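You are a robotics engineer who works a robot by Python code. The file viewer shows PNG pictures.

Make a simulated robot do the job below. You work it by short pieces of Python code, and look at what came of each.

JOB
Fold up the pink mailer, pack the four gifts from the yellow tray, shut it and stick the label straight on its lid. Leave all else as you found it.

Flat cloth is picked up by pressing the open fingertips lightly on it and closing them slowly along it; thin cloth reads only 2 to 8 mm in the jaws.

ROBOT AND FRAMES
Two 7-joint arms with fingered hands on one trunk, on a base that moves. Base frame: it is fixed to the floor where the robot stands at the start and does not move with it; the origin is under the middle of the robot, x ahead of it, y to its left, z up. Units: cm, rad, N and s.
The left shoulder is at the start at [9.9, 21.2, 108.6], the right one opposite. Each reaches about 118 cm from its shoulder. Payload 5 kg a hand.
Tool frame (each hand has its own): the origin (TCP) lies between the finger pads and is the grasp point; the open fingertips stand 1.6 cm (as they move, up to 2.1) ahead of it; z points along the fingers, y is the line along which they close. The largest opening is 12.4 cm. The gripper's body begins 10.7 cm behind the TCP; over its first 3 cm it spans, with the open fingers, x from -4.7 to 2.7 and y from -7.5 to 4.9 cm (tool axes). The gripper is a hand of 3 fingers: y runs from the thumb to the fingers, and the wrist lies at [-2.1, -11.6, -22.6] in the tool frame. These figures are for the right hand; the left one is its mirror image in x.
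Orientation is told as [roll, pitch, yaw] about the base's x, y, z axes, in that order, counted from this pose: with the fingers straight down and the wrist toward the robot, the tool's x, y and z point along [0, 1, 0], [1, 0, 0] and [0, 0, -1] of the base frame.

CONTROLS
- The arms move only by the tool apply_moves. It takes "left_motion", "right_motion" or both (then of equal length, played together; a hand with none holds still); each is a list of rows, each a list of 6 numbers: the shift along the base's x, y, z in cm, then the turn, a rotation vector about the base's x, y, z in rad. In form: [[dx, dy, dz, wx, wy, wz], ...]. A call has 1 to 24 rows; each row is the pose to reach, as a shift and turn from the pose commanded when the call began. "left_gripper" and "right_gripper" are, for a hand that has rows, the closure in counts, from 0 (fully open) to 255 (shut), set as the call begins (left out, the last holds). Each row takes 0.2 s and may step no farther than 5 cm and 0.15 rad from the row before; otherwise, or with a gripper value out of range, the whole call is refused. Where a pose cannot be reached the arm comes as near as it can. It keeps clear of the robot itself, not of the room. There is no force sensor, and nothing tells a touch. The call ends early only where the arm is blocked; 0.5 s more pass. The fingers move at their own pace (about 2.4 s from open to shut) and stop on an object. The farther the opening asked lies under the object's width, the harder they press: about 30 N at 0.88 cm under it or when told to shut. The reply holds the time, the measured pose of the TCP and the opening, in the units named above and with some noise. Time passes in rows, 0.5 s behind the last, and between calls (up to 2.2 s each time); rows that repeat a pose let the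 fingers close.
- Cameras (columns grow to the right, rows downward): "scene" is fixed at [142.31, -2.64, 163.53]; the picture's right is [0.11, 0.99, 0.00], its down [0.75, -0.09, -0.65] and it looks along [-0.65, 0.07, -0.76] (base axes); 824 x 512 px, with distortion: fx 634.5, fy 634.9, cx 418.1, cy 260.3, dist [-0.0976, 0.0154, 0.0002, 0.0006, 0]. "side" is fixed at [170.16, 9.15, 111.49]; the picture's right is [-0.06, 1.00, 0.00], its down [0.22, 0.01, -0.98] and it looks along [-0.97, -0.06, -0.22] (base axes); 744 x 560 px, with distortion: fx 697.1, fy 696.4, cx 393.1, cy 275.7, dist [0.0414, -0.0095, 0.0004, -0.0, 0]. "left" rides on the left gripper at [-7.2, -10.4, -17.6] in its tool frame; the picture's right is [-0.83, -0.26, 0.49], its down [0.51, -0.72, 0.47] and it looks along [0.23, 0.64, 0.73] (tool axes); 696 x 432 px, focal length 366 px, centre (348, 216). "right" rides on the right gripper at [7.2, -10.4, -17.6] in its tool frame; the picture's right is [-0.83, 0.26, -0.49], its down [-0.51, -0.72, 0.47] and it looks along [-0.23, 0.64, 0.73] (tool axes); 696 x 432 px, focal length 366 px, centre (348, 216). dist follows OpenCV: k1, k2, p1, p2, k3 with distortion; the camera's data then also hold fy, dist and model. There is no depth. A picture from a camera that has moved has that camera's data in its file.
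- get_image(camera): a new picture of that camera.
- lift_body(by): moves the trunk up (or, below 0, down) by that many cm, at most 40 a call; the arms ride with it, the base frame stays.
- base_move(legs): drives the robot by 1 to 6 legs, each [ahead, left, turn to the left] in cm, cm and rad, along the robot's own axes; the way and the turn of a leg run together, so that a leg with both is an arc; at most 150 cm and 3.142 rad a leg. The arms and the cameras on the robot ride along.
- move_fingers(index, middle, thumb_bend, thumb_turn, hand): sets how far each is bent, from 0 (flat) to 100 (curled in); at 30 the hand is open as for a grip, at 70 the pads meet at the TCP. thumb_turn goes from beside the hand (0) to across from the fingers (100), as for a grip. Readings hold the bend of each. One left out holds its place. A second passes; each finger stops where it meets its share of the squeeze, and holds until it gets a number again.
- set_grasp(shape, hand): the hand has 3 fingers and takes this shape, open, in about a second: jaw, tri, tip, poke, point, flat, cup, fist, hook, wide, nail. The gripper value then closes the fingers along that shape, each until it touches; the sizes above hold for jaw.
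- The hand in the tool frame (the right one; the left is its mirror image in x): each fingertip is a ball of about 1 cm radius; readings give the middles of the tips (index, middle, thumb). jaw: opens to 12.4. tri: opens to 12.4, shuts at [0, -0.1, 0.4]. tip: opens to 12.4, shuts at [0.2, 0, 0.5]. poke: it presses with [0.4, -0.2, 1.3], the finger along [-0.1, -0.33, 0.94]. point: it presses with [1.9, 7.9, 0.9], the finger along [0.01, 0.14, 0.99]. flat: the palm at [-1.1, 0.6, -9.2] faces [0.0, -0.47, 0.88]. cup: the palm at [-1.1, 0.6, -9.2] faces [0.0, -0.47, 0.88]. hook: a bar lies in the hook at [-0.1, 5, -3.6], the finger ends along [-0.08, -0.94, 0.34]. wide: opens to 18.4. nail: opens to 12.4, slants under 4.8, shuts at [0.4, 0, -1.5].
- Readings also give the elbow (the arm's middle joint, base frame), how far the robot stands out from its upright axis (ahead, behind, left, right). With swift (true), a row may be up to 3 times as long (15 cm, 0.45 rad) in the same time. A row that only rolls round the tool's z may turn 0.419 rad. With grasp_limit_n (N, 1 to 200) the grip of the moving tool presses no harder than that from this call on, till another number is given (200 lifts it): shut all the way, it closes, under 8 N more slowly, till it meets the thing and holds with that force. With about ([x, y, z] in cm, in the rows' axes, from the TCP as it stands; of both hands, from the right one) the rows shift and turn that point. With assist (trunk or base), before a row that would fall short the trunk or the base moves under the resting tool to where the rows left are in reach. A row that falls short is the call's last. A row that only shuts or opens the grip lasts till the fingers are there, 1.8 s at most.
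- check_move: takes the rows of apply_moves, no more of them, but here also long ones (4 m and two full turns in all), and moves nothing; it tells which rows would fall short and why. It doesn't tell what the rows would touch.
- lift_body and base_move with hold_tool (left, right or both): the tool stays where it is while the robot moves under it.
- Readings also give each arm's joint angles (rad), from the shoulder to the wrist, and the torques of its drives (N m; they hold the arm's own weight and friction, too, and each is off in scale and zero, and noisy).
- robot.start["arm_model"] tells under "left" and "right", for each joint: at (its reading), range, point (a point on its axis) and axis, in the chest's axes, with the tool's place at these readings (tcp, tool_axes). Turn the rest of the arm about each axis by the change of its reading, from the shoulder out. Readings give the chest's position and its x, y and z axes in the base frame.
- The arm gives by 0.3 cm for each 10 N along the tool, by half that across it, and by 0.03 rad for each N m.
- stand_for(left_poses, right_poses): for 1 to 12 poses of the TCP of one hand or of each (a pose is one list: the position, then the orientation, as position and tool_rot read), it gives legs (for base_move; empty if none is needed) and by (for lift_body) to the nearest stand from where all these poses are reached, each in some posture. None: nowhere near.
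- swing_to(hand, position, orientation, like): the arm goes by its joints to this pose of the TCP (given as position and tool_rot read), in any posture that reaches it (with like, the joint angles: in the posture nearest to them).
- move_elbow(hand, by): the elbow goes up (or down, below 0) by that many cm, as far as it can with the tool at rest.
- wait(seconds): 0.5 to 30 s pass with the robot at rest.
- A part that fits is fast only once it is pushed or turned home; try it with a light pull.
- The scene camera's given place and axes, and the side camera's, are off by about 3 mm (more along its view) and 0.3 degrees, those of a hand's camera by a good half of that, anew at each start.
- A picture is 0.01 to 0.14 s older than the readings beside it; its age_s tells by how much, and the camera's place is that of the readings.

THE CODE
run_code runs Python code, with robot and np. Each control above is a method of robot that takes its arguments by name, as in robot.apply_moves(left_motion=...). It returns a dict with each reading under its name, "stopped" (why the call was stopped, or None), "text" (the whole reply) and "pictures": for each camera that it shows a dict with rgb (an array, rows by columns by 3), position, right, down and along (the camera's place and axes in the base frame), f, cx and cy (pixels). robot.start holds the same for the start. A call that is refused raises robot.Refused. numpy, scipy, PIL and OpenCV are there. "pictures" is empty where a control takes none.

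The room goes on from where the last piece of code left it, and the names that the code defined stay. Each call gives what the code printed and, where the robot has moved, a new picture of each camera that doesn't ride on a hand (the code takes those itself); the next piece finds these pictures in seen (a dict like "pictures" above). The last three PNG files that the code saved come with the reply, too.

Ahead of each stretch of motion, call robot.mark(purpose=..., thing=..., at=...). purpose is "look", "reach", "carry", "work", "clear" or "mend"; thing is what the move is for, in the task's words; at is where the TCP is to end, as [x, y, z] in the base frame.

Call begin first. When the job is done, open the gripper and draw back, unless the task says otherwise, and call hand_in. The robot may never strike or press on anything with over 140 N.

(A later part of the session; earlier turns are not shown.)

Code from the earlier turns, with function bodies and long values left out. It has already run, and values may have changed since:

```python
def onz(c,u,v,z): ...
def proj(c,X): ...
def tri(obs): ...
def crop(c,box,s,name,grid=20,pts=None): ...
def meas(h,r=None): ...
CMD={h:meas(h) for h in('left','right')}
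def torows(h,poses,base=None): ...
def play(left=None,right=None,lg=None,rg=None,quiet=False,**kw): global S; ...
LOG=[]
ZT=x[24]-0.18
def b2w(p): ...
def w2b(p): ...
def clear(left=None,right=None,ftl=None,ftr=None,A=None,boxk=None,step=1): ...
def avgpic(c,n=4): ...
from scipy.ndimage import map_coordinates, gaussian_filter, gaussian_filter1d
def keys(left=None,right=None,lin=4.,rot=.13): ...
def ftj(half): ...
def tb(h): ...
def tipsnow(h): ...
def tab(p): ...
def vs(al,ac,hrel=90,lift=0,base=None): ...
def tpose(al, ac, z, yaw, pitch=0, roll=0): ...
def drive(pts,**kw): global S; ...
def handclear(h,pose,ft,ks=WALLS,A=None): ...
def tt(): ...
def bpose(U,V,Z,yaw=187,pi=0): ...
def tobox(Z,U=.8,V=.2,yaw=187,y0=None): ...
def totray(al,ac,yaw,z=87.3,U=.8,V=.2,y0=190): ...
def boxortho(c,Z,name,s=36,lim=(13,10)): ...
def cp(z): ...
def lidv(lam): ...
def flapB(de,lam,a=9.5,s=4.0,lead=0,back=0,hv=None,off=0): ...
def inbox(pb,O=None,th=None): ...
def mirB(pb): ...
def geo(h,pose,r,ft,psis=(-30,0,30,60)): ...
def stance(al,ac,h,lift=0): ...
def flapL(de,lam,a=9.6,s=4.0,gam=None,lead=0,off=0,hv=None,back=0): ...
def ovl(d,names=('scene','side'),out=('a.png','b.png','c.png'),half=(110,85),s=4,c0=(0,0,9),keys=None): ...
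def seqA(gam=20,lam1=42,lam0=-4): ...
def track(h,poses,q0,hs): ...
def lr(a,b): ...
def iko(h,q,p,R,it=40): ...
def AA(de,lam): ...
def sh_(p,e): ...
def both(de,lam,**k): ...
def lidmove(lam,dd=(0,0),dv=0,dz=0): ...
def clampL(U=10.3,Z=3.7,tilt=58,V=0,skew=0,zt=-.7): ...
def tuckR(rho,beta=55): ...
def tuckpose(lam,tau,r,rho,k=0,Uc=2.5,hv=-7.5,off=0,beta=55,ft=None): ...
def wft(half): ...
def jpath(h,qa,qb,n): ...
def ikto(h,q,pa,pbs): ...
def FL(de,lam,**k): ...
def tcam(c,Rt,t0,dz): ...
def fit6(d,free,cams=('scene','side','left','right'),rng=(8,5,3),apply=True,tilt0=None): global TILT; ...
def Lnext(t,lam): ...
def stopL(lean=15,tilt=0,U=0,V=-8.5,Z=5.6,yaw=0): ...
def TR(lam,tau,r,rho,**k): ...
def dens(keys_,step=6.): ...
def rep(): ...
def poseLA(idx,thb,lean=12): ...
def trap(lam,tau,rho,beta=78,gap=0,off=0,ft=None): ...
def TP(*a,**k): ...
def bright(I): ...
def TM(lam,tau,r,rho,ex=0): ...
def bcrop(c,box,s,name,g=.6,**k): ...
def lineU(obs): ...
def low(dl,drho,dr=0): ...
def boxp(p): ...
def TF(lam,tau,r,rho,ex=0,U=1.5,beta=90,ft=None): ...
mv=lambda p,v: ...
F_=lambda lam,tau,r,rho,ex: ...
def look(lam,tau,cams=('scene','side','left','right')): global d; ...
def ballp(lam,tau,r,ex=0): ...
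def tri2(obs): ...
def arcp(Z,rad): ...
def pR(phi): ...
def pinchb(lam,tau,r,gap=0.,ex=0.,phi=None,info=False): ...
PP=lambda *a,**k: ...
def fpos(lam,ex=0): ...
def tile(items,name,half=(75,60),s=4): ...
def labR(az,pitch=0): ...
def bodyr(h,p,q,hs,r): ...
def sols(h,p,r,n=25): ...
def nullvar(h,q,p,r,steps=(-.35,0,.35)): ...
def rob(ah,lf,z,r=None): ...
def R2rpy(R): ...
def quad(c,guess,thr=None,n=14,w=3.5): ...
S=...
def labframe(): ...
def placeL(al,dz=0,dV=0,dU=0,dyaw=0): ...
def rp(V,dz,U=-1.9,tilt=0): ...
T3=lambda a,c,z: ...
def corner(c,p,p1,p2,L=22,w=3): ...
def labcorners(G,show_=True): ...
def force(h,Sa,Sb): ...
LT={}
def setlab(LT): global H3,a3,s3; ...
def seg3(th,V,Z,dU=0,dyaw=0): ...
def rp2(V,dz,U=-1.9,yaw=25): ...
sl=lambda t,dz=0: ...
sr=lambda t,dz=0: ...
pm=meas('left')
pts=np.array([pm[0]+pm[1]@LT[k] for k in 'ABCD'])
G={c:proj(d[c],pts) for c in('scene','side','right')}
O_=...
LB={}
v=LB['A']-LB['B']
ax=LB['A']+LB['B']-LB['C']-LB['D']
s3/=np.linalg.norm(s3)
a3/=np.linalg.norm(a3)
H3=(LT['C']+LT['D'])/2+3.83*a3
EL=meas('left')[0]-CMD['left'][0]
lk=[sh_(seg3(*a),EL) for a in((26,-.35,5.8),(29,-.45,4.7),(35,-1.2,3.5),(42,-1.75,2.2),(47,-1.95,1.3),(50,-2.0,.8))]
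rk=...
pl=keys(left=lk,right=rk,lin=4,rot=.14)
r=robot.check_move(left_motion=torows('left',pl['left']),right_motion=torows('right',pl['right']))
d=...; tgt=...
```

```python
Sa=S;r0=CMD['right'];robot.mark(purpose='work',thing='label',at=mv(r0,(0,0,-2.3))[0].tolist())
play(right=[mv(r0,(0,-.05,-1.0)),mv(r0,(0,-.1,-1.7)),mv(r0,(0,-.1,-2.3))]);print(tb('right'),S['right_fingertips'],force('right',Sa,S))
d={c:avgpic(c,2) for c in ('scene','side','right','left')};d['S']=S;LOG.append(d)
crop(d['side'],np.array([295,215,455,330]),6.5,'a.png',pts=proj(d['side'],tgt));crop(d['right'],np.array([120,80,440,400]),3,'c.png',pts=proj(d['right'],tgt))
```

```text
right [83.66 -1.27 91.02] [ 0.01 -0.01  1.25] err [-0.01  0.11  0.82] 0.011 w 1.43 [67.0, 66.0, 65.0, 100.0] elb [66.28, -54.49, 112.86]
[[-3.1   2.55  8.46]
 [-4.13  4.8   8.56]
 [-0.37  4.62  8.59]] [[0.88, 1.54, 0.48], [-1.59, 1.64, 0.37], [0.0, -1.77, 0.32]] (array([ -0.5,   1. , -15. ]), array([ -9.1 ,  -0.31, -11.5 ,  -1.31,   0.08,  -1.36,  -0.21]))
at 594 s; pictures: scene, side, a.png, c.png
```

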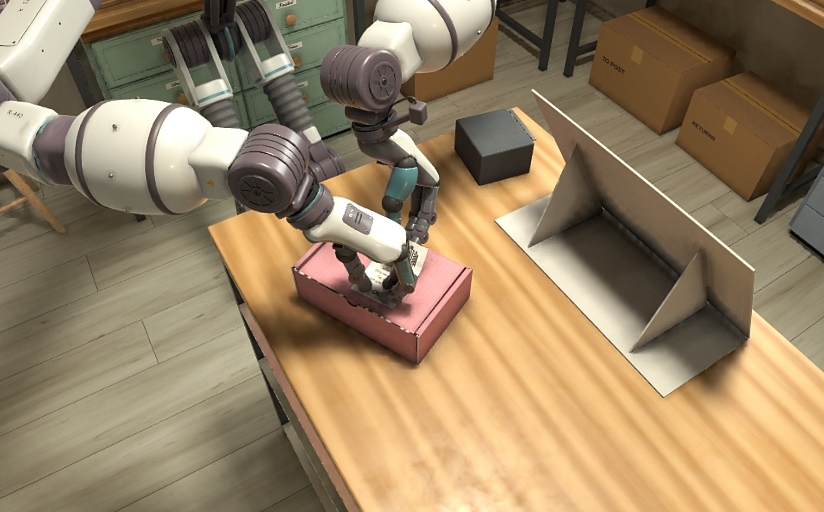

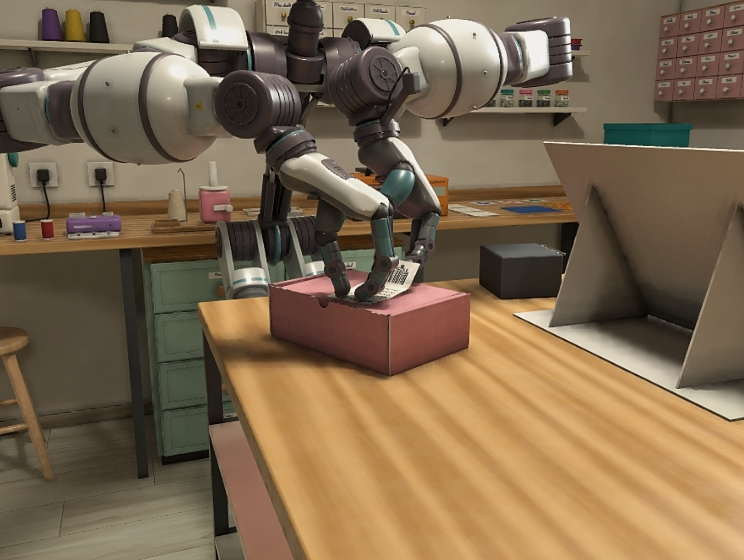

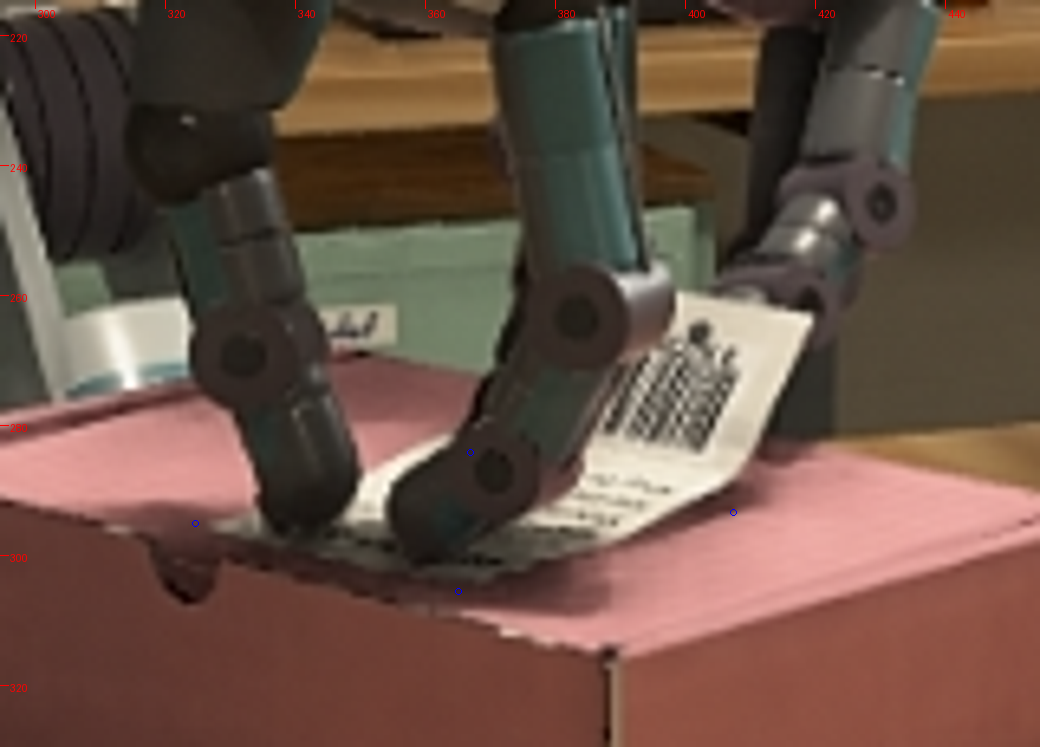

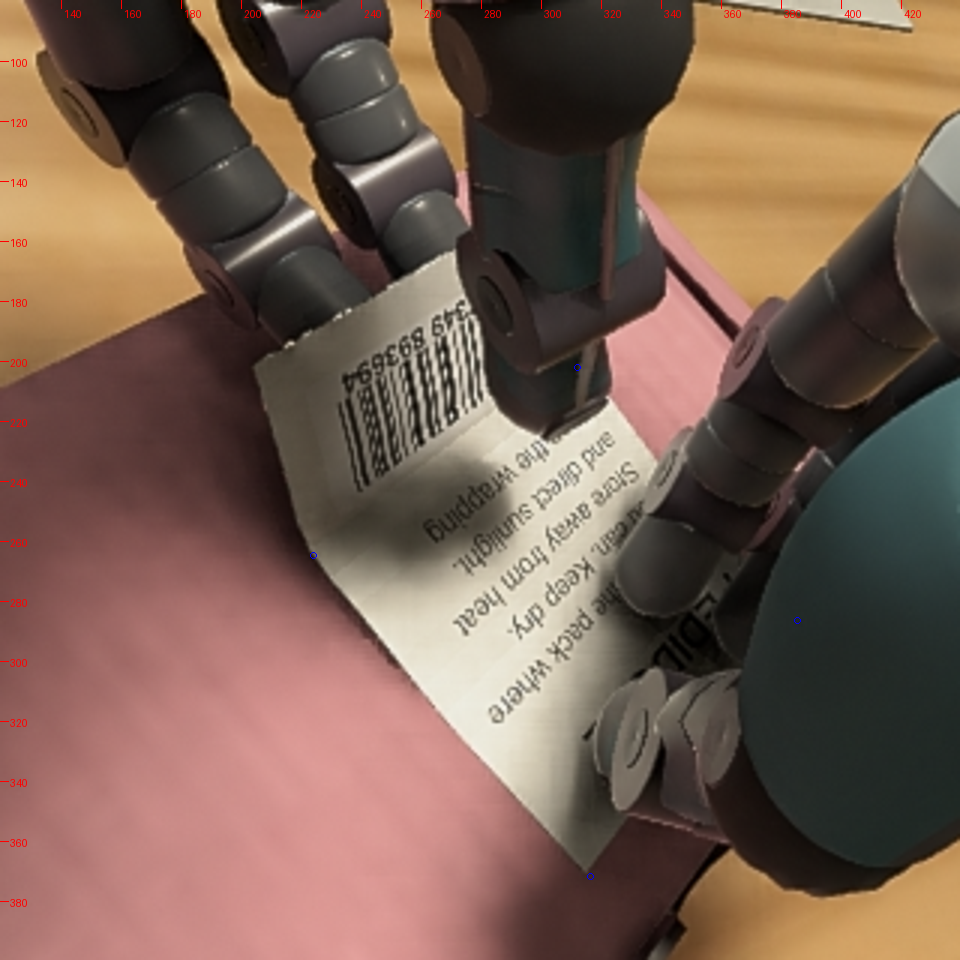

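```python
Sa=S;c0=CMD['left'];robot.mark(purpose='work',thing='label',at=mv(c0,(0,-2.2,.1))[0].tolist())
play(left=[mv(c0,(0,-v,z)) for v,z in((.3,0),(.7,0),(1.2,.05),(1.7,.1),(2.2,.1))]);print(tb('left'),S['left_fingertips'],force('left',Sa,S))
d={c:avgpic(c,2) for c in ('scene','side','right','left')};d['S']=S;LOG.append(d)
crop(d['side'],np.array([295,215,455,330]),6.5,'a.png',pts=proj(d['side'],tgt));crop(d['scene'],np.array([310,200,460,340]),6.5,'b.png',pts=proj(d['scene'],tgt));crop(d['right'],np.array([120,80,440,400]),3,'c.png',pts=proj(d['right'],tgt))
```

```text
left [76.37  4.68 93.16] [-0.33  0.61  2.27] err [-0.18 -0.03 -0.04] 0.012 w 2.09 [64.0, 64.0, 63.0, 100.0] elb [34.38, 28.93, 123.99]
[[-3.06 -6.71  9.76]
 [-0.74 -6.86  9.27]
 [-1.6  -3.68 12.02]] [[-0.89, 1.93, 0.56], [1.47, 2.01, 0.32], [-0.02, -2.01, 0.25]] (array([0.1, 0.2, 0.7]), array([ 0.61,  0.24,  0.16,  0.18, -0.15, -0.02,  0.07]))
at 597 s; pictures: scene, side, a.png, b.png, c.png
```

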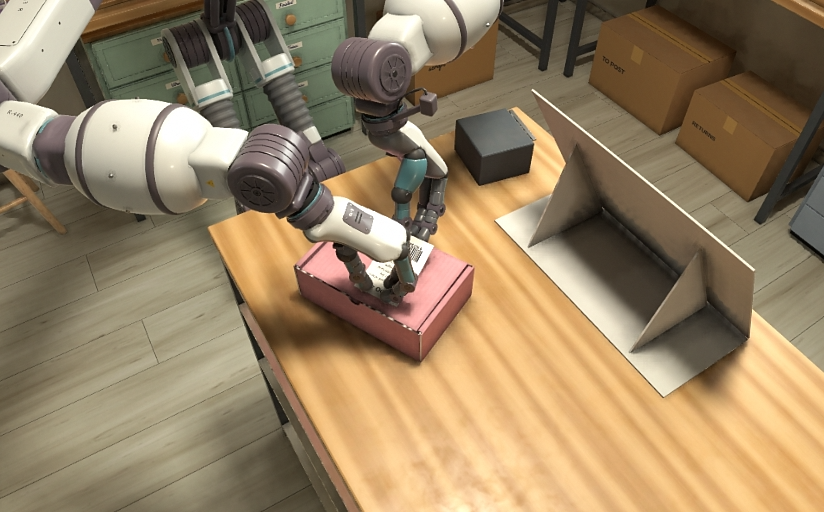

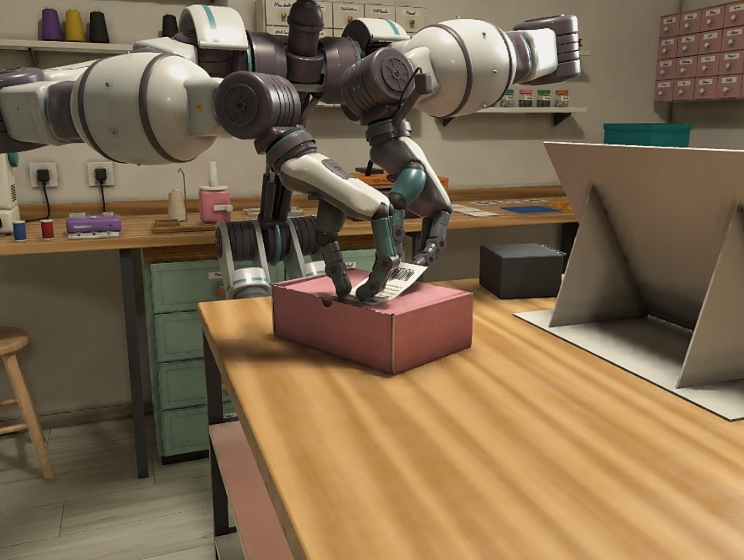

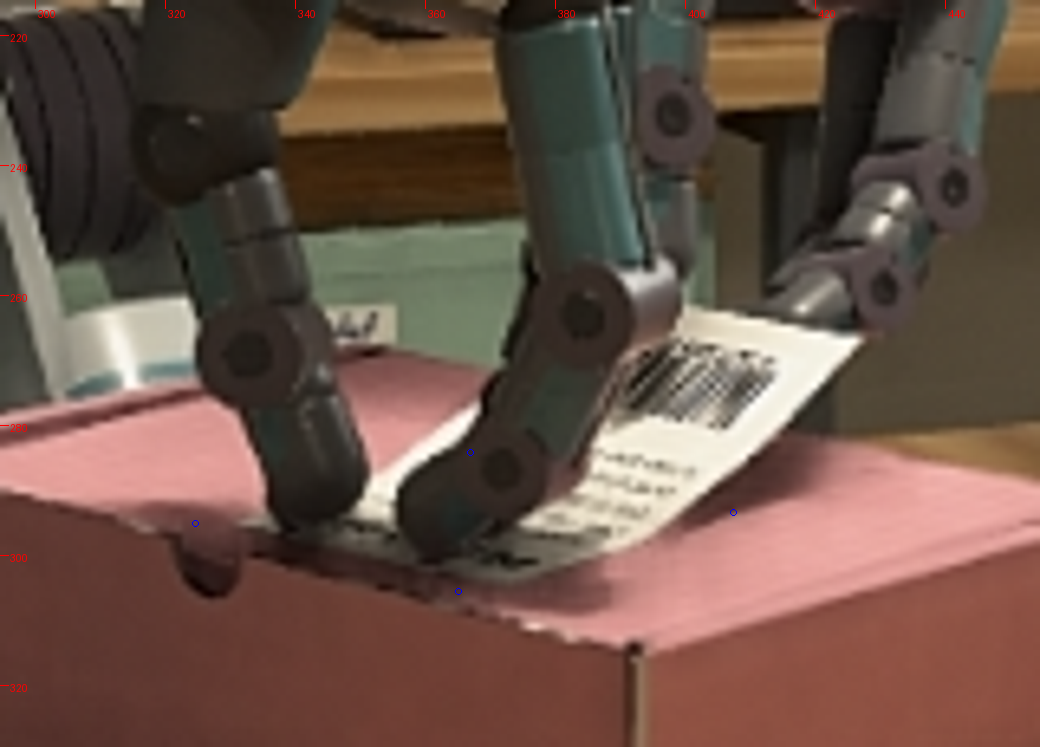

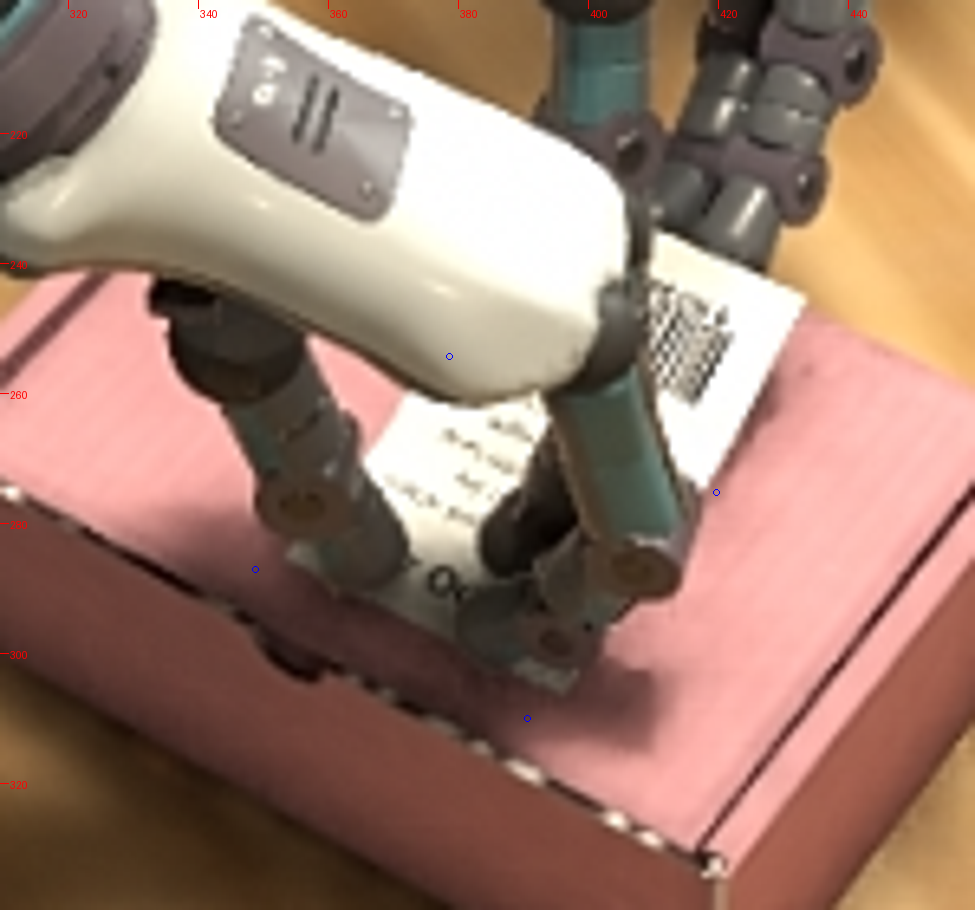

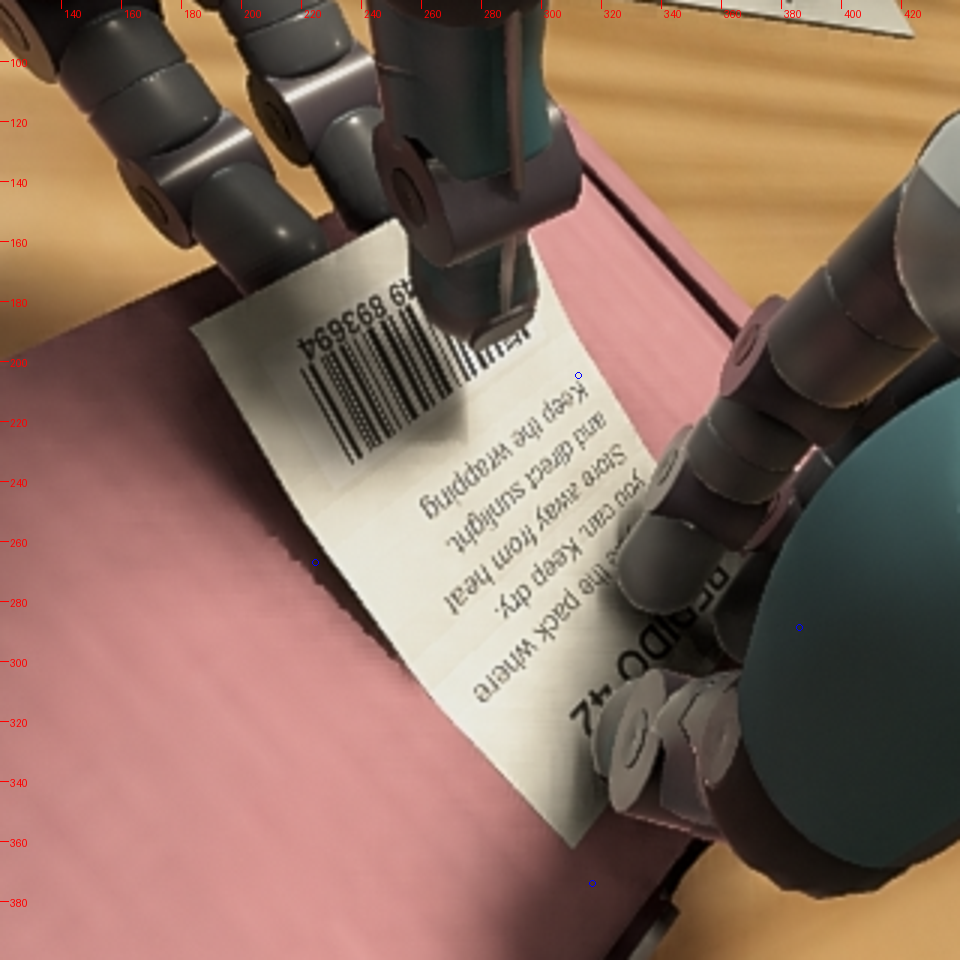

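```python
Sa=S;c0=CMD['left'];robot.mark(purpose='clear',thing='label',at=mv(c0,(0,-2.6,0))[0].tolist())
play(left=[mv(c0,(0,-v,z)) for v,z in((.5,-.1),(1.1,-.2),(1.8,-.25),(2.6,-.2))]);print(tb('left'),S['left_fingertips'],force('left',Sa,S))
d={c:avgpic(c,2) for c in ('scene','side','right','left')};d['S']=S;LOG.append(d)
crop(d['side'],np.array([295,215,475,330]),5.8,'a.png',pts=proj(d['side'],tgt));crop(d['scene'],np.array([310,190,480,340]),6,'b.png',pts=proj(d['scene'],tgt));crop(d['right'],np.array([100,60,440,400]),2.8,'c.png',pts=proj(d['right'],tgt))
```

```text
left [74.2   6.37 93.09] [-0.34  0.61  2.27] err [-0.37 -0.02  0.09] 0.015 w 2.09 [64.0, 64.0, 63.0, 100.0] elb [32.69, 30.44, 123.89]
[[-2.93 -9.46  9.69]
 [-0.62 -9.6   9.19]
 [-1.48 -6.43 11.95]] [[-0.89, 1.93, 0.56], [1.47, 2.01, 0.32], [-0.02, -2.01, 0.25]] (array([ 0.7, -0.2, -1.9]), array([-1.68, -0.56,  0.08, -0.84,  0.13,  0.05, -0.09]))
at 598 s; pictures: scene, side, a.png, b.png, c.png
```

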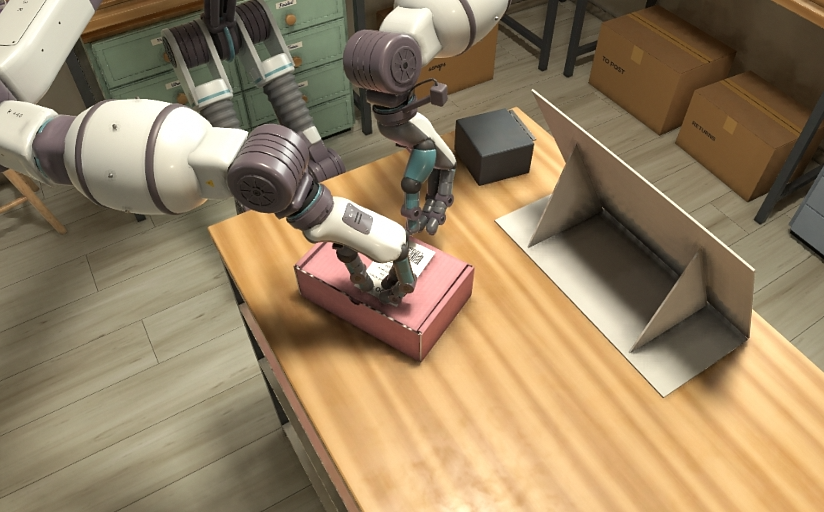

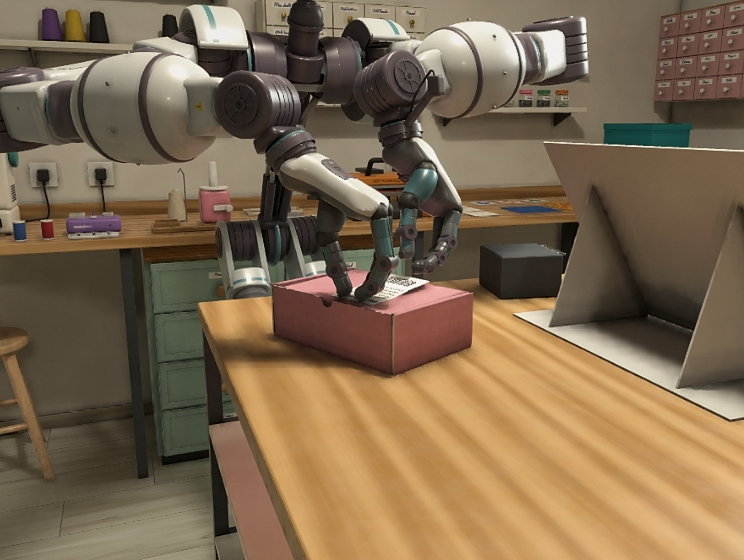

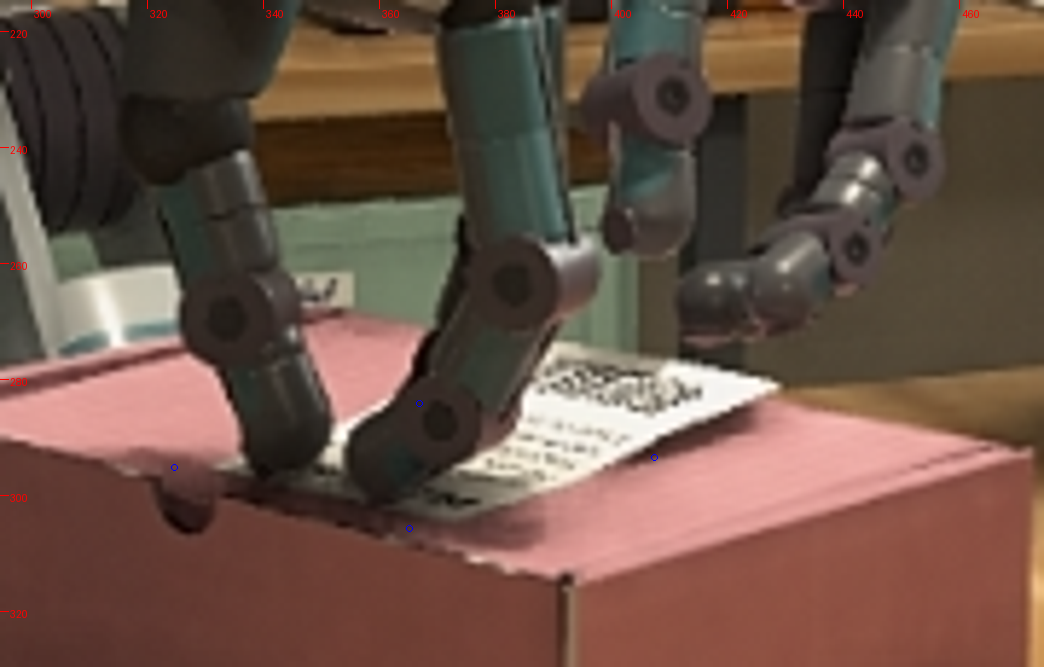

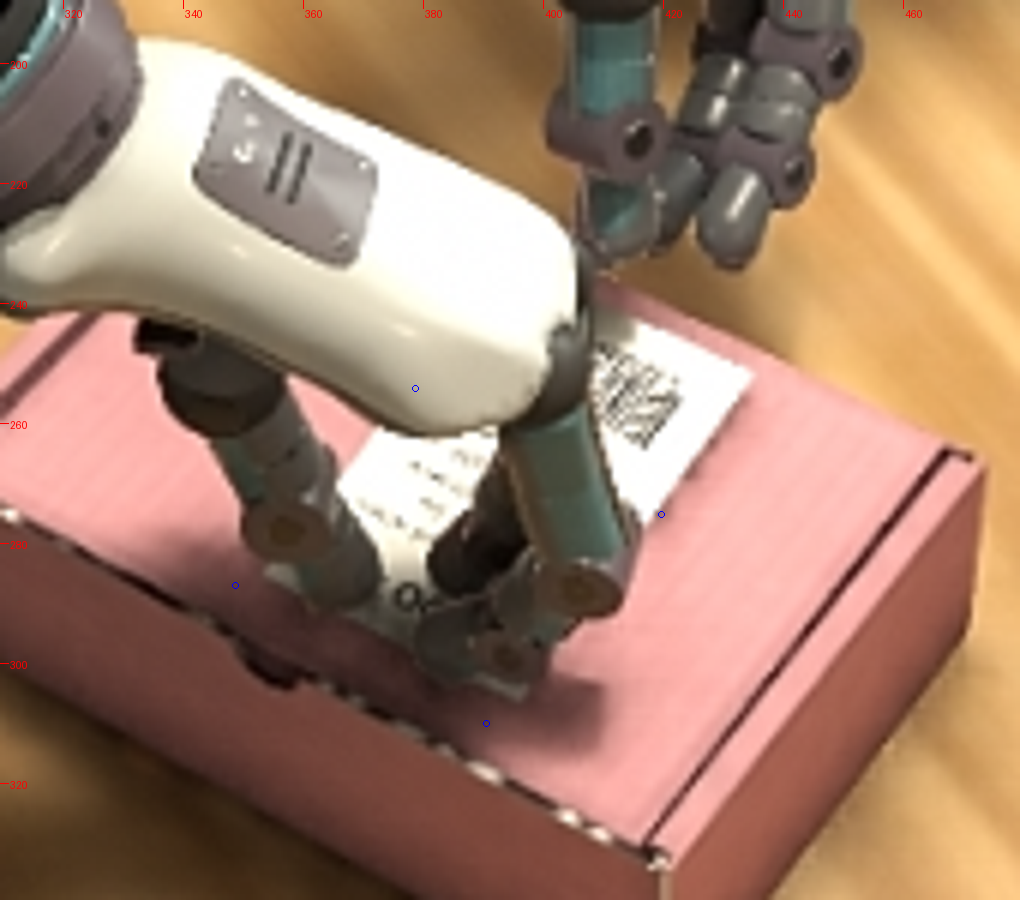

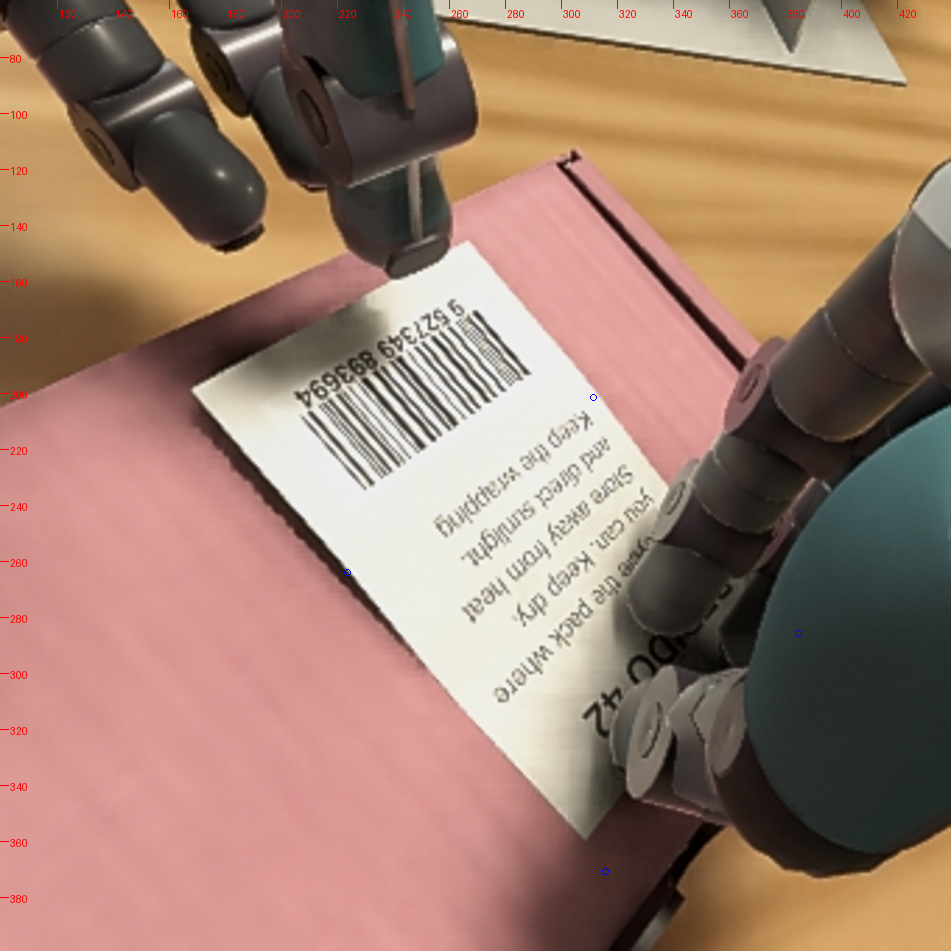

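```python
d={c:avgpic(c,4) for c in ('scene','side','right','left')};d['S']=S;LOG.append(d)
CN={}
for nm,o in dict(fn=[('scene',420.3,333.5),('side',393,314)],bn=[('scene',474,267),('side',473,292)],ff=[('scene',294.3,263.3),('side',272.3,282.3)]).items():
    X,e=tri([(d[c],u,v) for c,u,v in o]);CN[nm]=X;print(nm,w2b(X).round(2),e)
for nm,o in dict(A=[('scene',353.7,284.5),('right',309.3,359.5)],C=[('scene',434.8,251.3),('side',429,280.7),('right',267.3,145.7)]).items():
    X,e=tri([(d[c],u,v) for c,u,v in o]);print(nm,w2b(X).round(2),e)
crop(d['scene'],np.array([280,190,490,375]),5,'a.png',pts=proj(d['scene'],np.array(list(CN.values()))));crop(d['side'],np.array([255,240,480,385]),4.6,'b.png',pts=proj(d['side'],np.array(list(CN.values()))));crop(d['left'],np.array([200,150,696,432]),2.2,'c.png')
print(tipsnow('right'))
```

```text
fn [-11.71   6.82   7.53] [0.0, 0.0]
bn [-11.86  -8.     7.57] [0.06, 0.06]
ff [11.62  6.79  7.57] [0.02, 0.02]
A [1.7  4.85 7.17] [0.1, 0.1]
C [-5.41 -6.74  8.28] [0.04, 0.02, 0.02]
[[-2.83  2.65  7.5 ]
 [-3.93  4.87  7.5 ]
 [-0.47  4.66  7.7 ]]
at 598 s; pictures: scene, side, a.png, b.png, c.png
```

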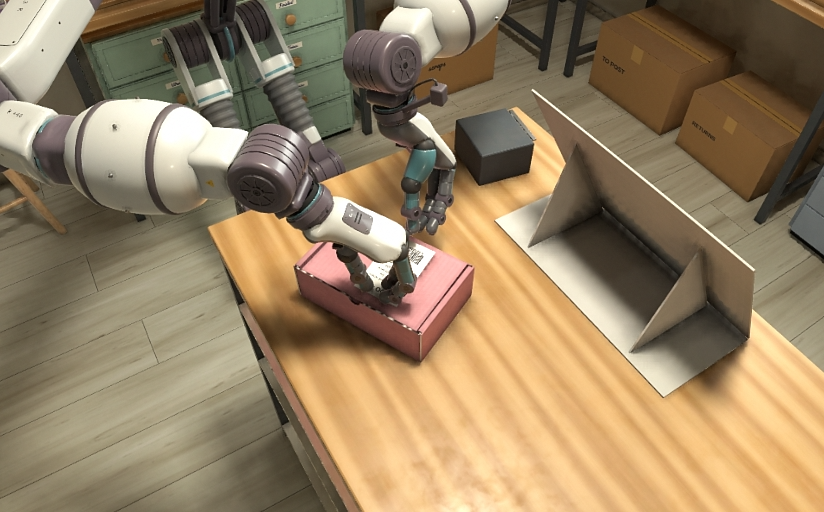

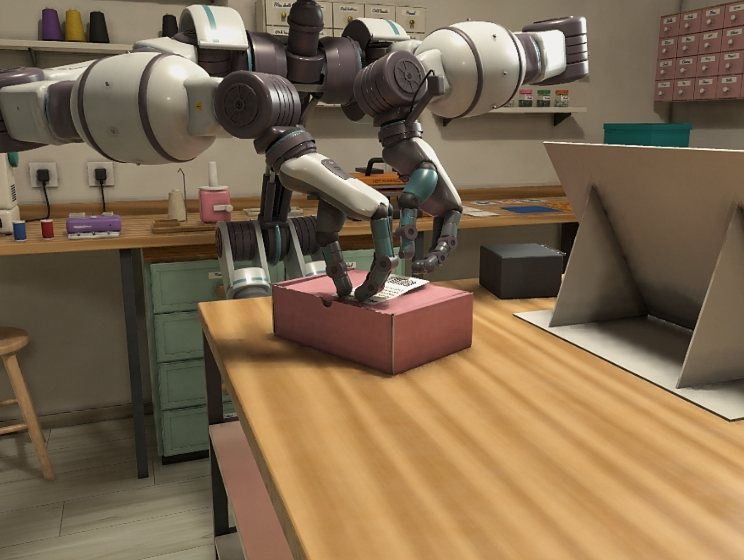

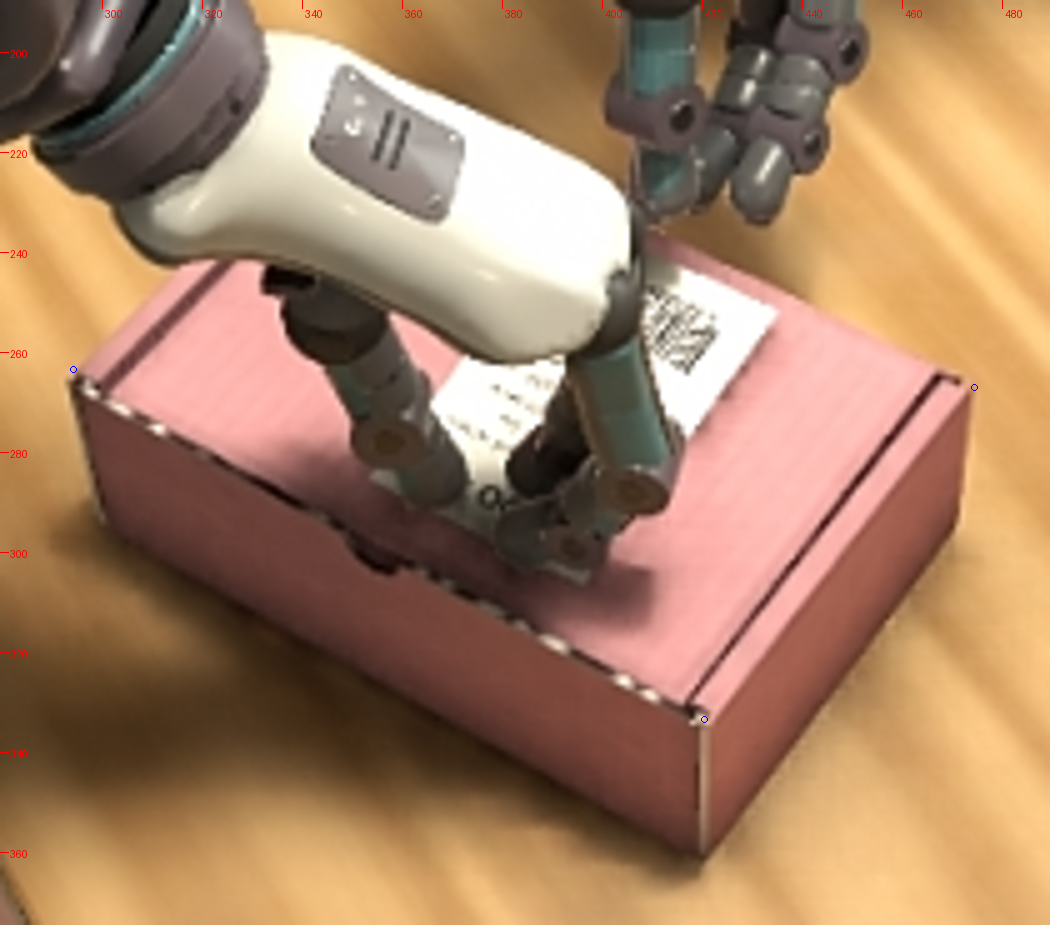

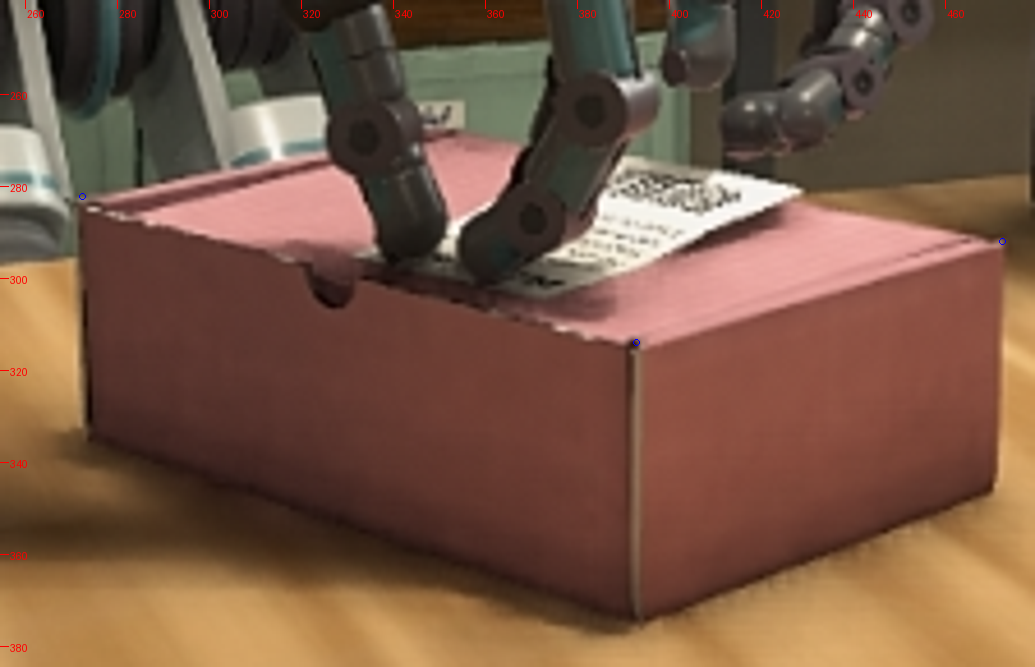

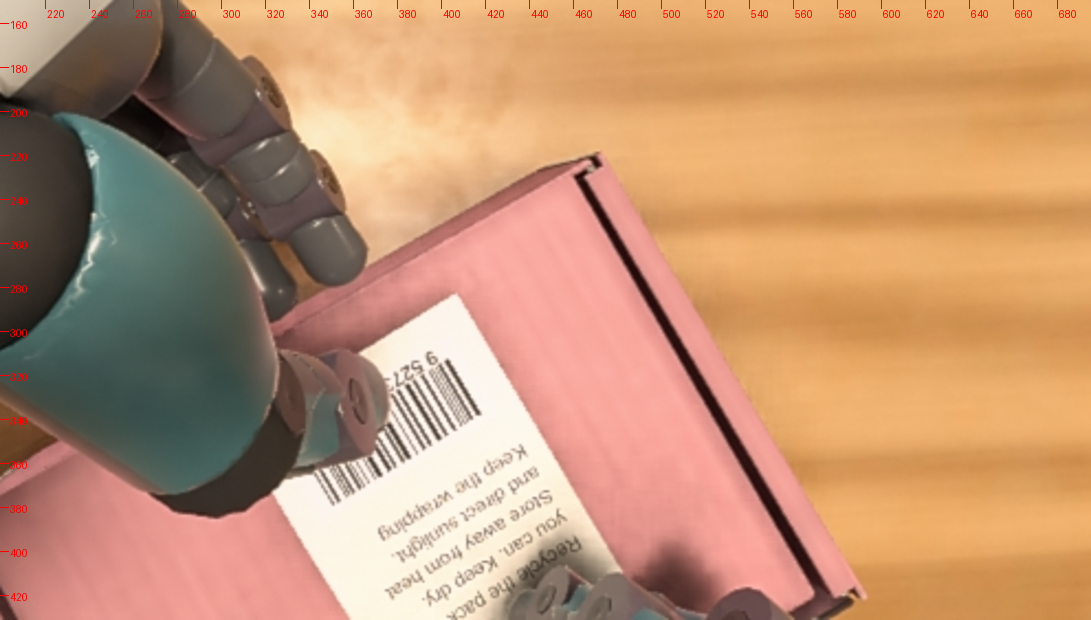

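```python
def edgepts(c,a,b,n=20,w=3,ch=1,sign=0):
    im=gaussian_filter(c['rgb'][...,ch].astype(float),.6);a,b=np.array(a,float),np.array(b,float);t=(b-a)/np.linalg.norm(b-a);nn=np.array([t[1],-t[0]]);o=[]
    for s in np.linspace(0,1,n):
        p=a+(b-a)*s;ss=np.arange(-w,w+.01,.1);v=map_coordinates(im,[p[1]+nn[1]*ss,p[0]+nn[0]*ss],order=1)
        gr=np.abs(np.gradient(v)) if sign==0 else (v.max()-v);k=gr.argmax();wg=np.clip(gr-gr[k]*.5,0,None)*(np.abs(ss-ss[k])<2);o.append(p+nn*(wg*ss).sum()/wg.sum())
    return np.array(o)
def onsurf(c,u,v,zf):
    z=7.3
    for _ in range(5): X=w2b(onz(c,u,v,ZT+z));z=zf(X[1])
    return X
def yawV(P_): k=np.polyfit(P_[:,1],P_[:,0],1);return round(-np.degrees(np.arctan(k[0])),2),P_[[0,-1]].round(2).tolist()
def yawU(P_): k=np.polyfit(P_[:,0],P_[:,1],1);return round(np.degrees(np.arctan(k[0])),2),P_[[0,-1]].round(2).tolist()
zl=lambda V:np.interp(V,[-6.7,1.1,4.9],[8.28,7.28,7.2]);zb=lambda V:7.45
E=lambda c,a,b,zf,**k:np.array([onsurf(d[c],u,v,zf) for u,v in edgepts(d[c],a,b,**k)])
print('R label long',yawV(E('right',(171,202),(305,355),zl)),'\nR label short',yawU(E('right',(172,197),(232,166),lambda V:8.28)),'\nR back edge',yawU(E('right',(102,204),(175,171),zb)),yawU(E('right',(265,132),(296,118),zb)),'\nR gap',yawV(E('right',(304,121),(362,185),zb,sign=1)))
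print('L label long',yawV(E('left',(409,285),(479,406),zl)),'\nL gap',yawV(E('left',(466,233),(570,408),zb,sign=1)),'\nL outer',yawV(E('left',(476,225),(588,414),zb,ch=2)))
print('S label long',yawV(E('scene',(434,253),(419,273),zl,w=2)),'S gap',yawV(E('scene',(466,267),(419,328),zb,sign=1,w=2)))
```

```text
R label long (np.float64(2.02), [[2.24, -6.24, 8.22], [1.84, 4.58, 7.21]]) 
R label short (np.float64(1.99), [[2.0, -6.47, 8.28], [-2.21, -6.64, 8.28]]) 
R back edge (np.float64(0.1), [[4.62, -8.08, 7.45], [0.45, -8.09, 7.45]]) (np.float64(0.37), [[-6.88, -8.2, 7.45], [-10.27, -8.17, 7.45]]) 
R gap (np.float64(-0.35), [[-10.55, -7.58, 7.45], [-10.51, -0.8, 7.45]])
L label long (np.float64(2.27), [[-5.48, -6.36, 8.24], [-5.86, 2.95, 7.24]]) 
L gap (np.float64(0.62), [[-10.68, -7.43, 7.45], [-10.82, 5.8, 7.45]]) 
L outer (np.float64(0.86), [[-11.66, -7.58, 7.45], [-11.91, 6.69, 7.45]])
S label long (np.float64(1.47), [[-5.58, -6.43, 8.24], [-5.66, -2.16, 7.7]]) S gap (np.float64(1.06), [[-10.7, -7.37, 7.45], [-10.96, 6.09, 7.45]])
at 598 s; pictures: none, as the robot has not moved
```

```python
c0=CMD['left'];r0=CMD['right']
lk=[mv(c0,(.3,-2.5,1.5)),mv(c0,(1.5,-5.5,3.5)),mv(c0,(4,-8,5.5)),mv(c0,(7.5,-9.5,7)),mv(c0,(11,-10.5,8)),mv(c0,(14,-11,8.5)),mv(c0,(15.5,-11.2,8.6))]
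vv=[0,.5,1.5,2.8,4.2,5.6,7,8,8.6];rk=[mv(r0,(.035*v,-v,.33+.018*v)) for v in vv];lk+=[lk[-1]]*(len(rk)-len(lk))
pl=keys(left=lk,right=rk,lin=4.5);print(len(pl['left']),tab(lk[-1][0]),lk[-1][0])
r=robot.check_move(left_motion=torows('left',pl['left']),right_motion=torows('right',pl['right']));print(r['text'][:60])
clear(left=pl['left'],right=pl['right'],ftl=(np.array(ftj(4))*[-1,1,1]).tolist(),boxk=['back'])
if r['text'].startswith('every row'):
    robot.mark(purpose='work',thing='label',at=rk[-1][0].tolist())
    play(**pl);print(tb('right'),S['right_fingertips'],force('right',LOG[-6]['S'],S),LOG[-6]['S']['time'])
    d={c:avgpic(c,3) for c in ('scene','side','right','left')};d['S']=S;LOG.append(d)
    crop(d['scene'],np.array([280,190,490,375]),5,'a.png',pts=proj(d['scene'],np.array(list(CN.values()))));crop(d['side'],np.array([255,240,480,385]),4.6,'b.png',pts=proj(d['side'],np.array(list(CN.values()))));crop(d['right'],np.array([150,100,480,432]),2.8,'c.png')
```

```text
9 [ 9.21 31.29] [ 55.99   1.87 101.6 ]
every row is in reach
left fingertips at the last pose, as n
left q [ 2.23  0.52 -1.69  2.2  -1.7   1.59  0.44] elbow [ 25.01  35.55 129.71]
right q [ 1.73  0.82 -1.33  1.76  1.2  -0.98  0.25] elbow [ 66.77 -51.16 112.3 ]
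{'l:back': (5.2, 'middle', 0), 'r:table': (6.9, 'index', 1), 'r:back': (0.5, 'index', 8), 'L-R': (7.0, 'thumb', 'index', 0)}
left [ 55.71   1.98 101.76] [-0.34  0.61  2.27] err [-0.28  0.11  0.16] 0.015 w 2.09 [64.0, 64.0, 63.0, 100.0] elb [25.14, 35.74, 129.49]
right [77.11  4.02 90.92] [ 0.01 -0.01  1.25] err [0.17 0.05 0.24] 0.010 w 1.31 [66.0, 66.0, 66.0, 100.0] elb [66.99, -51.35, 112.19]
[[-2.98 -5.85  8.43]
 [-3.84 -3.63  8.37]
 [-0.27 -3.79  8.41]] [[0.83, 1.64, 0.41], [-1.55, 1.59, 0.45], [-0.05, -1.65, 0.4]] (array([-4.5,  1.8, -8.2]), array([-4.06, -3.49, -8.84,  3.92,  0.45, -0.74, -0.24])) 591.2
at 601 s; pictures: scene, side, a.png, b.png, c.png
```

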